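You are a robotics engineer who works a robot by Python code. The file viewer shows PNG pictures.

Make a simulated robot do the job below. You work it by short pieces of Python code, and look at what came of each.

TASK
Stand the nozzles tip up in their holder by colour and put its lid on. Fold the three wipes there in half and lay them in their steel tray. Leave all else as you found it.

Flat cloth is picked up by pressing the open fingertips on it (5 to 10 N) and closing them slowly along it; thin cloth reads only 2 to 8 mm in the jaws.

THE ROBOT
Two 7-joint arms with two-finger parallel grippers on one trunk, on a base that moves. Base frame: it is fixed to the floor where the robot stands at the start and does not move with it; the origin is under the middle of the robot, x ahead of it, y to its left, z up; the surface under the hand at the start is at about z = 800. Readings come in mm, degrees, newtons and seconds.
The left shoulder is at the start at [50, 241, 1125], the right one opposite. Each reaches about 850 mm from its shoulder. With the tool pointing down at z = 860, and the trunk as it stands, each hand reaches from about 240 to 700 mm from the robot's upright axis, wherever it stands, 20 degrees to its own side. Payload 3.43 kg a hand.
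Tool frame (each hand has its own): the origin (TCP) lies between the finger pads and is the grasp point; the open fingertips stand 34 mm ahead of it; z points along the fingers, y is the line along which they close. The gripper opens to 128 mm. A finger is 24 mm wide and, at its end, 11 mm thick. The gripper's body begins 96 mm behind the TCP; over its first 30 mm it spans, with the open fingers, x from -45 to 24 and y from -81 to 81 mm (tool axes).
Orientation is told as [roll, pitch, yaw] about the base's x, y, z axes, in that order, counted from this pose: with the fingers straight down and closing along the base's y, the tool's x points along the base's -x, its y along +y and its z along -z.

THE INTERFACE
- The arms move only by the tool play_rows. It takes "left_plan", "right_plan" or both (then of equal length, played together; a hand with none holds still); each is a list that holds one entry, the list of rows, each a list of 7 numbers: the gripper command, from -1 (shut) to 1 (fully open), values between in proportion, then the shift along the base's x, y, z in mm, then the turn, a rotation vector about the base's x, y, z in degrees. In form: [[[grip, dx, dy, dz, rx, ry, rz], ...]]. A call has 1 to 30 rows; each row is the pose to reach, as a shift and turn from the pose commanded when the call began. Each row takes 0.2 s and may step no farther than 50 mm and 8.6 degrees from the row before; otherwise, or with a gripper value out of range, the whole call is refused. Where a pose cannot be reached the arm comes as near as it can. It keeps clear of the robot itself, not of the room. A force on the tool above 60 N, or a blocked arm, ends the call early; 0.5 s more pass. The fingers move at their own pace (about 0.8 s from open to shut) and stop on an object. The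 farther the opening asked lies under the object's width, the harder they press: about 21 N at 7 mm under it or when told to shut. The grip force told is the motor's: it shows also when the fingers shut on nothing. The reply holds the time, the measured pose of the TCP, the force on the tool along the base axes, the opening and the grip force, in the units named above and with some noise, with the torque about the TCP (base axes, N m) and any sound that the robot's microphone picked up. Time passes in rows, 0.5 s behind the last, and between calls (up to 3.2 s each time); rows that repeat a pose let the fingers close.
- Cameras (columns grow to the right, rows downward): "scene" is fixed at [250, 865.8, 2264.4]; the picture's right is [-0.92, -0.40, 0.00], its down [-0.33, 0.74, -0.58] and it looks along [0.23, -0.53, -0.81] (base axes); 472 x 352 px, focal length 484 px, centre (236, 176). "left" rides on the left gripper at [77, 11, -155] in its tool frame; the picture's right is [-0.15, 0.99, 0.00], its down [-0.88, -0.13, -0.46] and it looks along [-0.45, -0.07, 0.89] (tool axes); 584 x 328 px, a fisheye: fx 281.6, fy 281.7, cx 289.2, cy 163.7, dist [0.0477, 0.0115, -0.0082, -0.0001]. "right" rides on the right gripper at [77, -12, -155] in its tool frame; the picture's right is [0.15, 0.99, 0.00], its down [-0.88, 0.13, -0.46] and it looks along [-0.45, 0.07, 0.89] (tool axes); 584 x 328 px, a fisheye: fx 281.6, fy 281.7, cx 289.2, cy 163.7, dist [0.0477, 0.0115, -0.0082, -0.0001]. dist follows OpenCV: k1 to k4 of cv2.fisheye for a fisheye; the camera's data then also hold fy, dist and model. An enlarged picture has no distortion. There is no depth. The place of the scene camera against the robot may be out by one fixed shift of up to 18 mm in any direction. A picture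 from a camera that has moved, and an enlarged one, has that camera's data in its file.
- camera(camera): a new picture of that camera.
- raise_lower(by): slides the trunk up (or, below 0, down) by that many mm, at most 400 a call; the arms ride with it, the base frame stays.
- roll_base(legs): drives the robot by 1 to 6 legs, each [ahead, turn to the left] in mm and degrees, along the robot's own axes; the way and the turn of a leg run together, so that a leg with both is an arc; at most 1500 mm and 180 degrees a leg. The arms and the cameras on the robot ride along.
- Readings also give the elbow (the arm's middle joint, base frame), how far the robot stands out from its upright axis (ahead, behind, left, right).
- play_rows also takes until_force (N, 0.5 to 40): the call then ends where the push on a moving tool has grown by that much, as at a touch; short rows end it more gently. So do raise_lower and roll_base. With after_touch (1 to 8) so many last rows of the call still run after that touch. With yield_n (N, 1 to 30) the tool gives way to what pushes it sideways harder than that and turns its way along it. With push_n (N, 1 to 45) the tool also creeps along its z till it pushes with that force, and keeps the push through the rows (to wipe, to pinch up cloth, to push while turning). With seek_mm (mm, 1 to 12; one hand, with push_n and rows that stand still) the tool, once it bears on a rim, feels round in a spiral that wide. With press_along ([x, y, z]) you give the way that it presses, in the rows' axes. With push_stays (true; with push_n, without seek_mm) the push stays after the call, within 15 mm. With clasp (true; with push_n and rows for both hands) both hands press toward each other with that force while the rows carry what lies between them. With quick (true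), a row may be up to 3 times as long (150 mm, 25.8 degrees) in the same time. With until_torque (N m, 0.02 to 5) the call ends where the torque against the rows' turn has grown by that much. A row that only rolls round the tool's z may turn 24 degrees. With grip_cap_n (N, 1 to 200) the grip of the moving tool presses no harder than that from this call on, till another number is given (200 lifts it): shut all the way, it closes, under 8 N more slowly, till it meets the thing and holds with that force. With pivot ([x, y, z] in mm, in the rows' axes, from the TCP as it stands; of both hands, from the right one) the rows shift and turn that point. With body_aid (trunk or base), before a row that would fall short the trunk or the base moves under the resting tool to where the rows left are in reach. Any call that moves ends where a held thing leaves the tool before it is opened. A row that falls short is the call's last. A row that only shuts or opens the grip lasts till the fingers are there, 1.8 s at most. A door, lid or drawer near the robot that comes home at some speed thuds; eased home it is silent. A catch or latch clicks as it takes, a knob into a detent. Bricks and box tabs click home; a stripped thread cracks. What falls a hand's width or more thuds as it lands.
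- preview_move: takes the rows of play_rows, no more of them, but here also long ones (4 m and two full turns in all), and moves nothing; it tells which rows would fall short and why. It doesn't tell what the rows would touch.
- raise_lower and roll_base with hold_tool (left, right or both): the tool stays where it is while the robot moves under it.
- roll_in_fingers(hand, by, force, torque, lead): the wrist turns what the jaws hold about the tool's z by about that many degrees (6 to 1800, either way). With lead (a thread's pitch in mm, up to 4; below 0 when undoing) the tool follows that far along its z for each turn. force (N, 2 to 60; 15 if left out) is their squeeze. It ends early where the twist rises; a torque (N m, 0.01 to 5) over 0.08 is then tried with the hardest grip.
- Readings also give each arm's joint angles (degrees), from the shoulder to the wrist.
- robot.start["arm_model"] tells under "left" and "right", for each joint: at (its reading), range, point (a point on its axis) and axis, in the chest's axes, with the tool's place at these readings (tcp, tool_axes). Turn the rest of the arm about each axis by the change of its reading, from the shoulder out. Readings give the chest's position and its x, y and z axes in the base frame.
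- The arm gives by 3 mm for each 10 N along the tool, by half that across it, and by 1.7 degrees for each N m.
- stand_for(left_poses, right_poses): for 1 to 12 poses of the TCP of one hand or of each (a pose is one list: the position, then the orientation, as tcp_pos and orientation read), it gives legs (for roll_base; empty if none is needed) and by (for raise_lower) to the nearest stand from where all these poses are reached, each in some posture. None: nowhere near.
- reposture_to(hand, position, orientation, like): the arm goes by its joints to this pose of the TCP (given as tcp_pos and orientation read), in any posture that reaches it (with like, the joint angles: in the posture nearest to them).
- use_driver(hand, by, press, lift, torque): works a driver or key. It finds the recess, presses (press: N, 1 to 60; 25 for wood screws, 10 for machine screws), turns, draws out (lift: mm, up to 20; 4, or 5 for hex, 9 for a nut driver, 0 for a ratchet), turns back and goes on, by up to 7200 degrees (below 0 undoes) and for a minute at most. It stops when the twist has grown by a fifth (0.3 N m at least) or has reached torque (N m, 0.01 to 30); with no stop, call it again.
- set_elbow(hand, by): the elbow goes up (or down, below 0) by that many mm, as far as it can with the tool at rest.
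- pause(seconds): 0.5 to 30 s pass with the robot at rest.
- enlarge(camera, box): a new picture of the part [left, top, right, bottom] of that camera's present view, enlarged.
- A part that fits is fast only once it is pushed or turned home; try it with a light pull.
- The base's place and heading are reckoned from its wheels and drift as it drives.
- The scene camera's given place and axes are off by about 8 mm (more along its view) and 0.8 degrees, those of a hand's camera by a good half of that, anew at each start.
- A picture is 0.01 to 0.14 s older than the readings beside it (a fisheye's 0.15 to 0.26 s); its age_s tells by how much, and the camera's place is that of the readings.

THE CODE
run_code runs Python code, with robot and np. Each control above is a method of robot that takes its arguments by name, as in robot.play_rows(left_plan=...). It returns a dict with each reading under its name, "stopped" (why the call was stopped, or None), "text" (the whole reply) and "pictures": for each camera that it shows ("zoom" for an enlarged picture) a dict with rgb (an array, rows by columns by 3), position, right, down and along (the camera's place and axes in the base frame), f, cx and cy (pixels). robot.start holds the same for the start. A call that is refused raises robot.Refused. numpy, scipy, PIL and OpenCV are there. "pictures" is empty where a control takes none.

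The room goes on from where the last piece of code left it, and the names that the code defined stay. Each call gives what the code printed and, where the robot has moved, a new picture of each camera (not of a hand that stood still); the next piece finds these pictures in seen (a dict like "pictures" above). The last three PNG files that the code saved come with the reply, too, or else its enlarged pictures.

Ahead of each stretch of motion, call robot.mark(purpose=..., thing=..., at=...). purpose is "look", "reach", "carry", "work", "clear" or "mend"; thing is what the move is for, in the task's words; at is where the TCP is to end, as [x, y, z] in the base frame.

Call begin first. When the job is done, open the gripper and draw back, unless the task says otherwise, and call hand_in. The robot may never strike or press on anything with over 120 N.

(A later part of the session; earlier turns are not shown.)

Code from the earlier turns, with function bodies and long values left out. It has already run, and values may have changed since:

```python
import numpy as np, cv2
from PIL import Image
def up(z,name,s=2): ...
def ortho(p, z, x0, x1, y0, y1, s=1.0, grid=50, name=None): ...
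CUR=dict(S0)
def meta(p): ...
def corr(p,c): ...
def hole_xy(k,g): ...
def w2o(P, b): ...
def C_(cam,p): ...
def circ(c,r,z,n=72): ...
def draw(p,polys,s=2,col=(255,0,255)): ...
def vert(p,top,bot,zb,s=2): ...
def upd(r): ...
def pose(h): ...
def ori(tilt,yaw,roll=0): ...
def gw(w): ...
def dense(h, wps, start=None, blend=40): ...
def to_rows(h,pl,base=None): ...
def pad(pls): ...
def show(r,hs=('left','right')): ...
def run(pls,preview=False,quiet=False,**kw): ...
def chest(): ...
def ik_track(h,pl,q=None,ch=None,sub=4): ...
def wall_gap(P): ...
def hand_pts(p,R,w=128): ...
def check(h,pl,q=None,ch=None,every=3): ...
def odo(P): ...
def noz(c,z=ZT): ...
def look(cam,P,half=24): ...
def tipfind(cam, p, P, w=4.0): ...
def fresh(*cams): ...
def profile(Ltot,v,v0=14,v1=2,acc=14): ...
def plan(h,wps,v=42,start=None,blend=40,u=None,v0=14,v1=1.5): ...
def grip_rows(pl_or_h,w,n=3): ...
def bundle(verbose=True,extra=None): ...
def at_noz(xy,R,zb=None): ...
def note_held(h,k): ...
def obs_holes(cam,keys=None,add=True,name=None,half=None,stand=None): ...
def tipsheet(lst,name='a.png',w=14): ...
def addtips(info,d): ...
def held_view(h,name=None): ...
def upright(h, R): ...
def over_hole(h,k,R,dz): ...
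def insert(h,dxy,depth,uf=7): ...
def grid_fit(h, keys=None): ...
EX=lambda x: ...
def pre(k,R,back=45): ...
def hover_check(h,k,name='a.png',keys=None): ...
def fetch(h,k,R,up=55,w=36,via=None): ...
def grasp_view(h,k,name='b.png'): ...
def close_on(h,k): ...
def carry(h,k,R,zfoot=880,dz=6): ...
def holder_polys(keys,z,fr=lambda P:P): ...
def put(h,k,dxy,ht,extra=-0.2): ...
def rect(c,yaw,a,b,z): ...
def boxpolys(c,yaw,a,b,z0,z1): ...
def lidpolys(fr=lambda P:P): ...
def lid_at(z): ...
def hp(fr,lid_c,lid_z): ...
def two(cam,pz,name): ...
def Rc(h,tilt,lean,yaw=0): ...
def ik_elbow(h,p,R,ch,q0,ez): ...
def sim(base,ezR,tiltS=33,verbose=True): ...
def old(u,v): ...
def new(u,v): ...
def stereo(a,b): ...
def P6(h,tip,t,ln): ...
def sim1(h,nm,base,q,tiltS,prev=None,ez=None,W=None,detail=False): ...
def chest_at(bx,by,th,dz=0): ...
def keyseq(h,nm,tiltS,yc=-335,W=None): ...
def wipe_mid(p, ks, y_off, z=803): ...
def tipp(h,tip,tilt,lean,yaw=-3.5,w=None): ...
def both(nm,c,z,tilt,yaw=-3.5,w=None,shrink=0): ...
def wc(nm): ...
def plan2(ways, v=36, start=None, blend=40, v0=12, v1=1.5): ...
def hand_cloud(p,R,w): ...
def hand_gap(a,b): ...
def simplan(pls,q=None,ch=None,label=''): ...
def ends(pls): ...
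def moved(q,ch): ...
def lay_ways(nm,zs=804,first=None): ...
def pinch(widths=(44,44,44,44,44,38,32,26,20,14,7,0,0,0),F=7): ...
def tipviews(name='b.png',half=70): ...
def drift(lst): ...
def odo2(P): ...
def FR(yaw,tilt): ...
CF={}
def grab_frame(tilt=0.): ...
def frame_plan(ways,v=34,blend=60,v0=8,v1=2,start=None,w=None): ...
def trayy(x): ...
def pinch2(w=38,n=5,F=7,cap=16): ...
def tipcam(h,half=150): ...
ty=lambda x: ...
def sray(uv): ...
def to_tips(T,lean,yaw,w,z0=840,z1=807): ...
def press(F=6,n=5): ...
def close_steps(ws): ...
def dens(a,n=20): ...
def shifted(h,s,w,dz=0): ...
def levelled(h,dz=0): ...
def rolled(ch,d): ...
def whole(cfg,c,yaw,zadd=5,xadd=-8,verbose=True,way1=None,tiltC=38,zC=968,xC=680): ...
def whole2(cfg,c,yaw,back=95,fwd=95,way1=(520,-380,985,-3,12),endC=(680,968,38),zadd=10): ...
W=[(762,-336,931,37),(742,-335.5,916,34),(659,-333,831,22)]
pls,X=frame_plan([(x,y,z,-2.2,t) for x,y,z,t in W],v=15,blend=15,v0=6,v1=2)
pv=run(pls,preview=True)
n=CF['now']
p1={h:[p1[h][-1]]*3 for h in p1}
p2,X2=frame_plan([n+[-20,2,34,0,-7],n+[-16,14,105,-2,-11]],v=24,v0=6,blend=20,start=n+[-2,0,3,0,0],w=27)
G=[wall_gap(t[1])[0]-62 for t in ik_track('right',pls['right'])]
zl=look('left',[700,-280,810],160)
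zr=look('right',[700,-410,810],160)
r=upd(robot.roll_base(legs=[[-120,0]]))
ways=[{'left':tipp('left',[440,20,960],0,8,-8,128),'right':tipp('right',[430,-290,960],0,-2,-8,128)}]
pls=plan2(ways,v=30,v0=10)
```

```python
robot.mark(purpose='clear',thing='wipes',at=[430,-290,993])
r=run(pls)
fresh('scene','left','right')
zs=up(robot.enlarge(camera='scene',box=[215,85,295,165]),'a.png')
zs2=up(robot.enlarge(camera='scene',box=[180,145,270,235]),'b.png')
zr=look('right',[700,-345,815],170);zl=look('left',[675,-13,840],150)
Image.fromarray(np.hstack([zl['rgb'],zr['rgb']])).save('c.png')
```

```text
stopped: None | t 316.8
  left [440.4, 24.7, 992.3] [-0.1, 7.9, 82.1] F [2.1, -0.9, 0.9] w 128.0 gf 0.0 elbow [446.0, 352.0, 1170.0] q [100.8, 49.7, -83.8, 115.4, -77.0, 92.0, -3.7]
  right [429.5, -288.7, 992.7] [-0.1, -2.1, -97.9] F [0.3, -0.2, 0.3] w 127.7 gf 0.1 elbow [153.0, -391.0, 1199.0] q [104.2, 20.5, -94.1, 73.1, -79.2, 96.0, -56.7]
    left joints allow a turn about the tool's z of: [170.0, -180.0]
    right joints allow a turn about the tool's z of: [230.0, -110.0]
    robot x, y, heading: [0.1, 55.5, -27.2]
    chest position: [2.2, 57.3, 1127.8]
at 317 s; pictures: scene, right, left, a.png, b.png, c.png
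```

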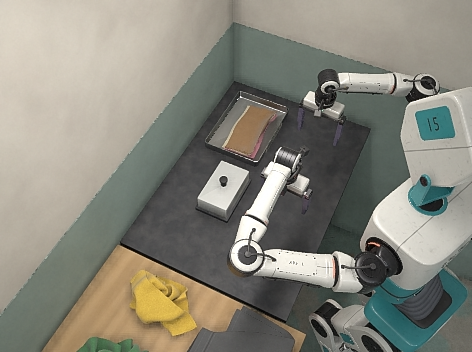

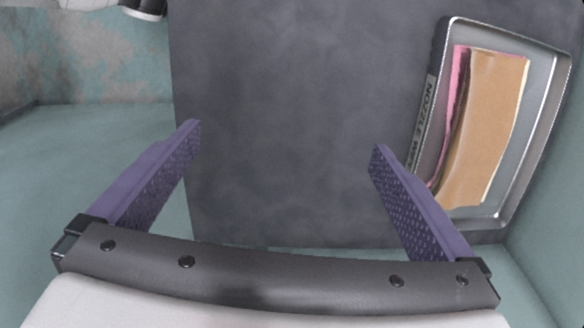

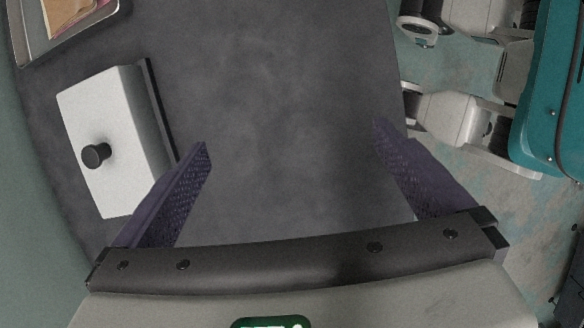

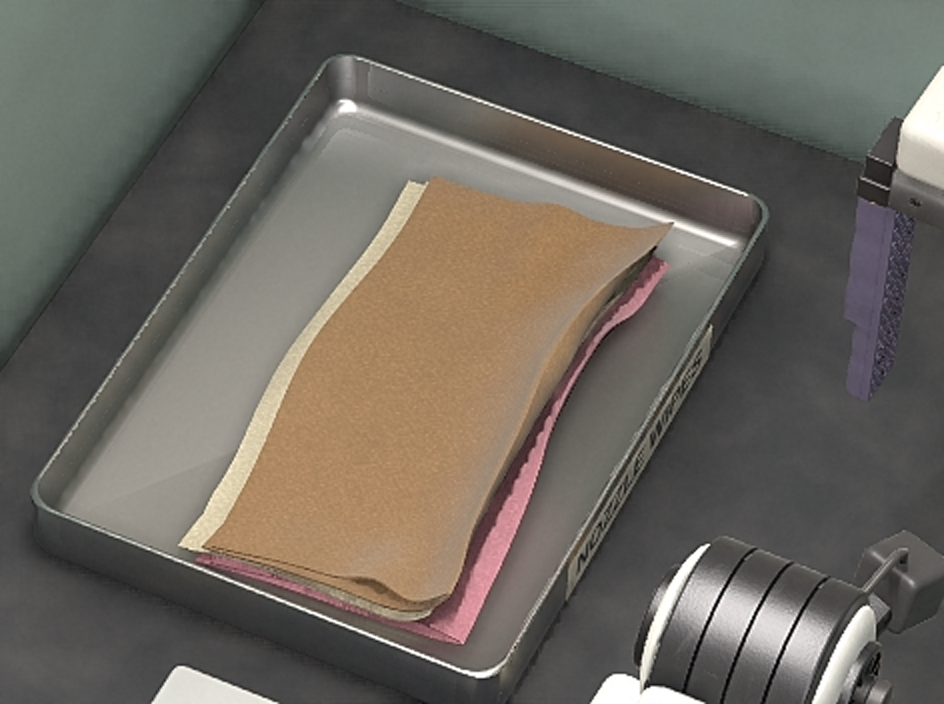

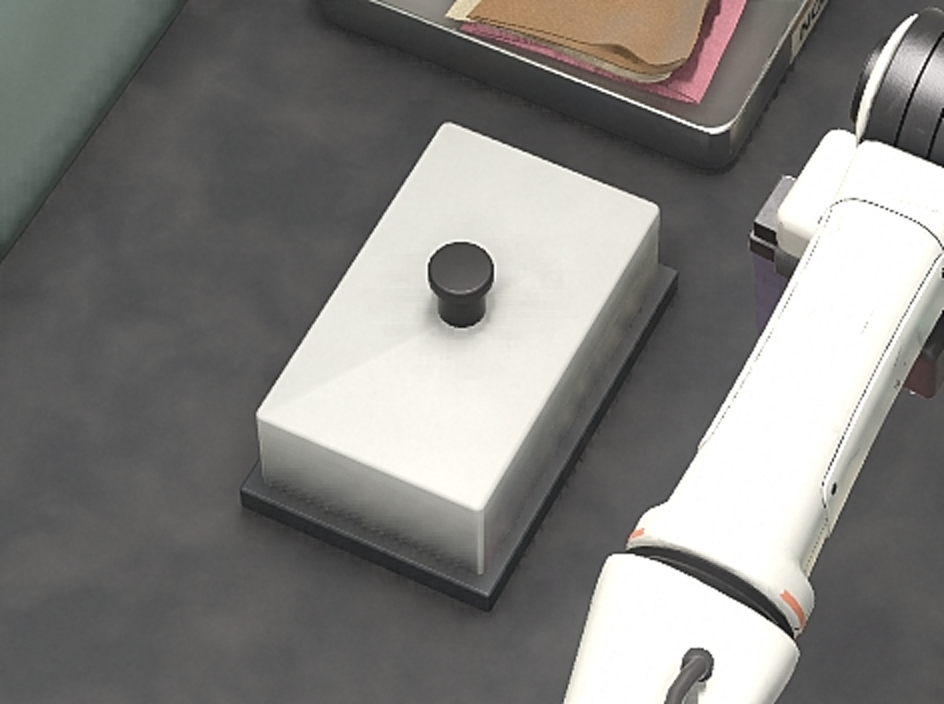

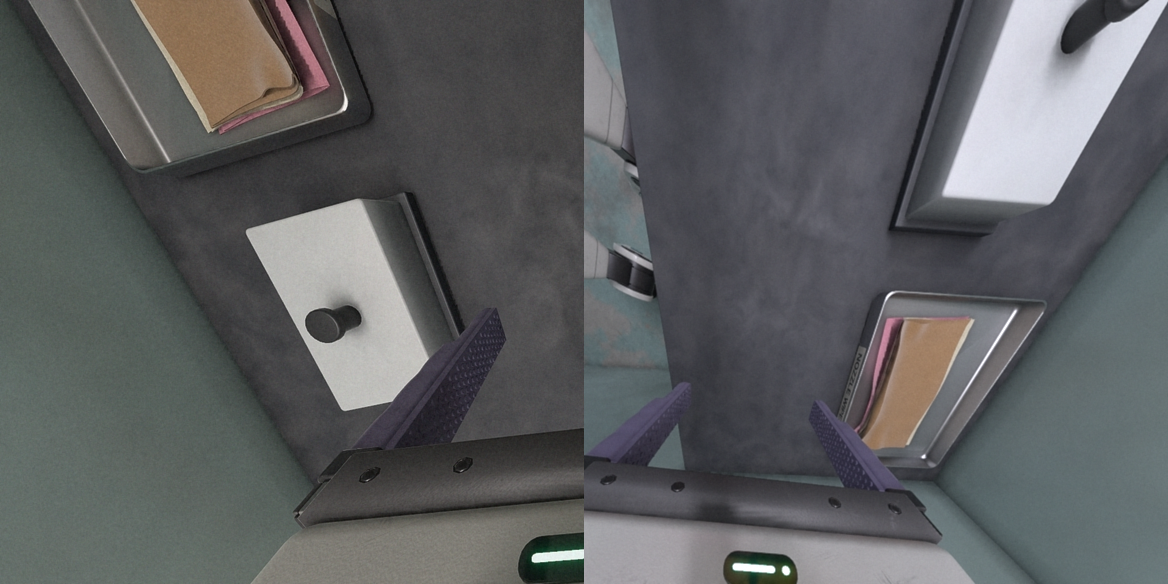

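```python
a=robot.start['pictures']['scene']['rgb'];b=CUR['scene']['rgb']
Image.fromarray(cv2.resize(np.hstack([a,b]),None,fx=1.7,fy=1.7,interpolation=cv2.INTER_CUBIC)).save('a.png')
z1=look('right',[690,-440,815],75);z2=look('left',[700,-235,815],85)
Image.fromarray(np.hstack([z2['rgb'],z1['rgb']])).save('b.png')
S=C_('scene',zs)
Image.fromarray(ortho(S,815,590,860,-520,-160,s=2.6,grid=50)).save('c.png')
```

```text
at 317 s; pictures: a.png, b.png, c.png
```

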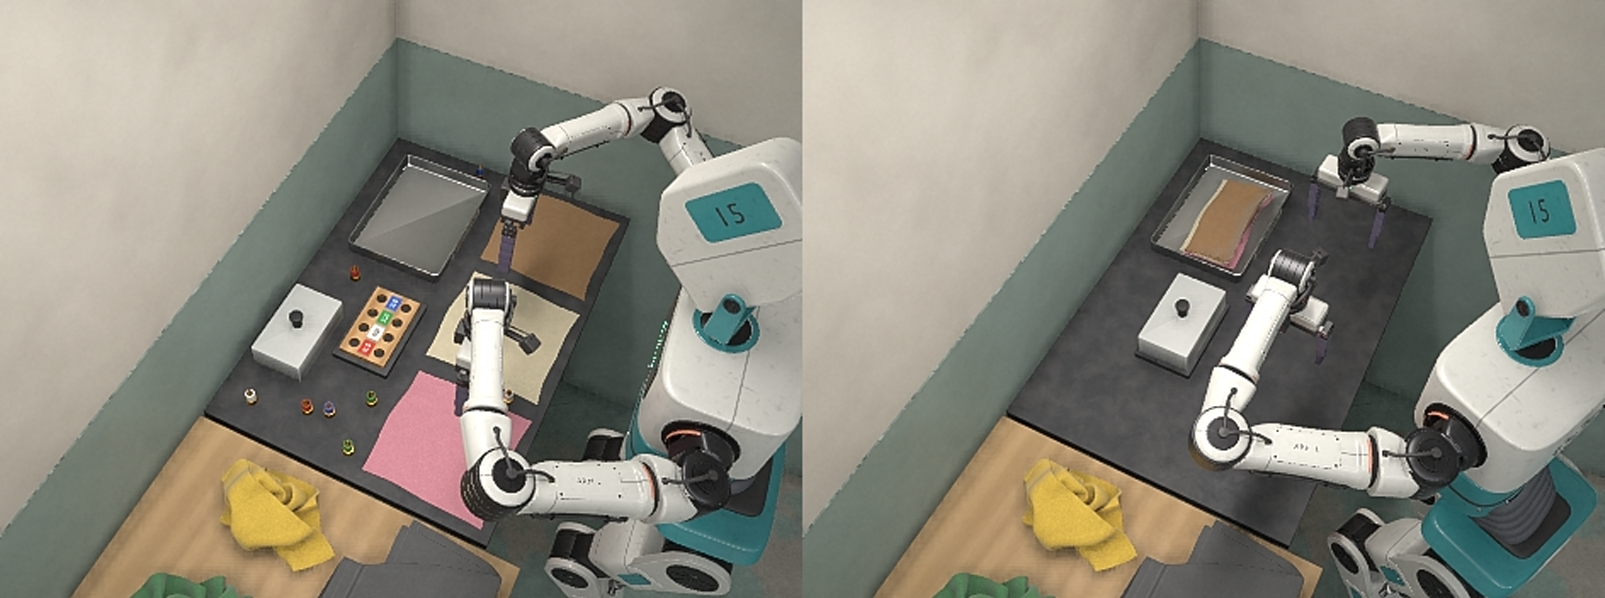

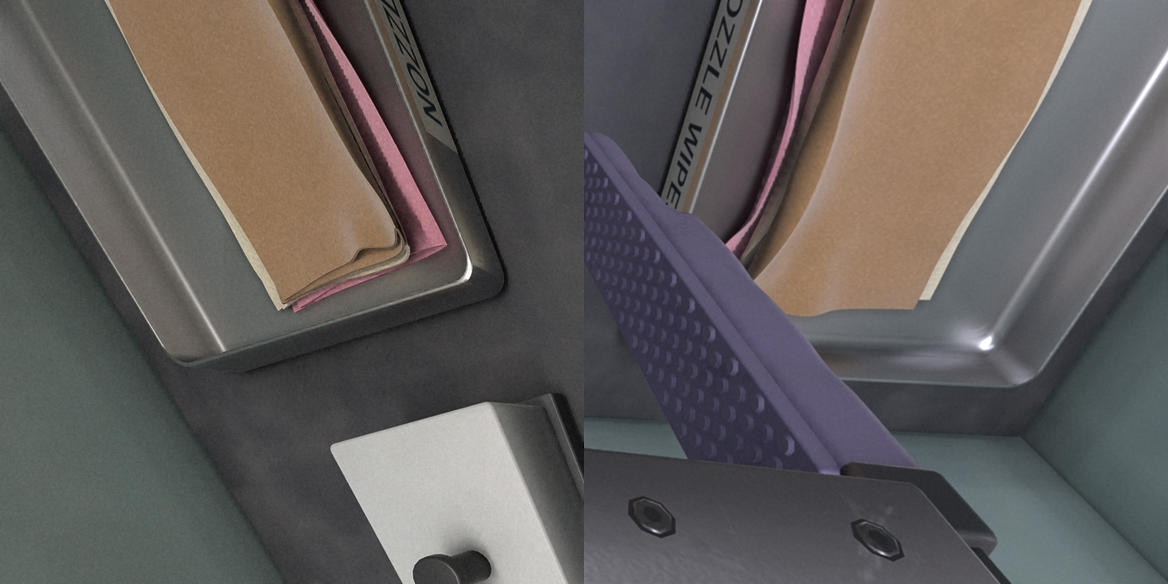

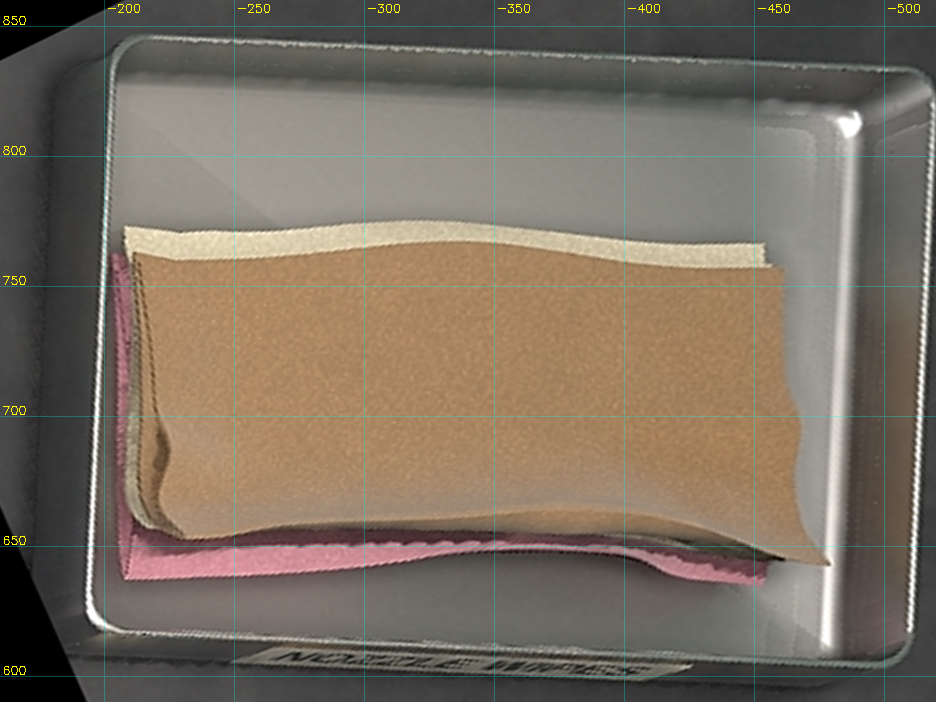

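Request:
hand_in()

```text
Handed in.
```

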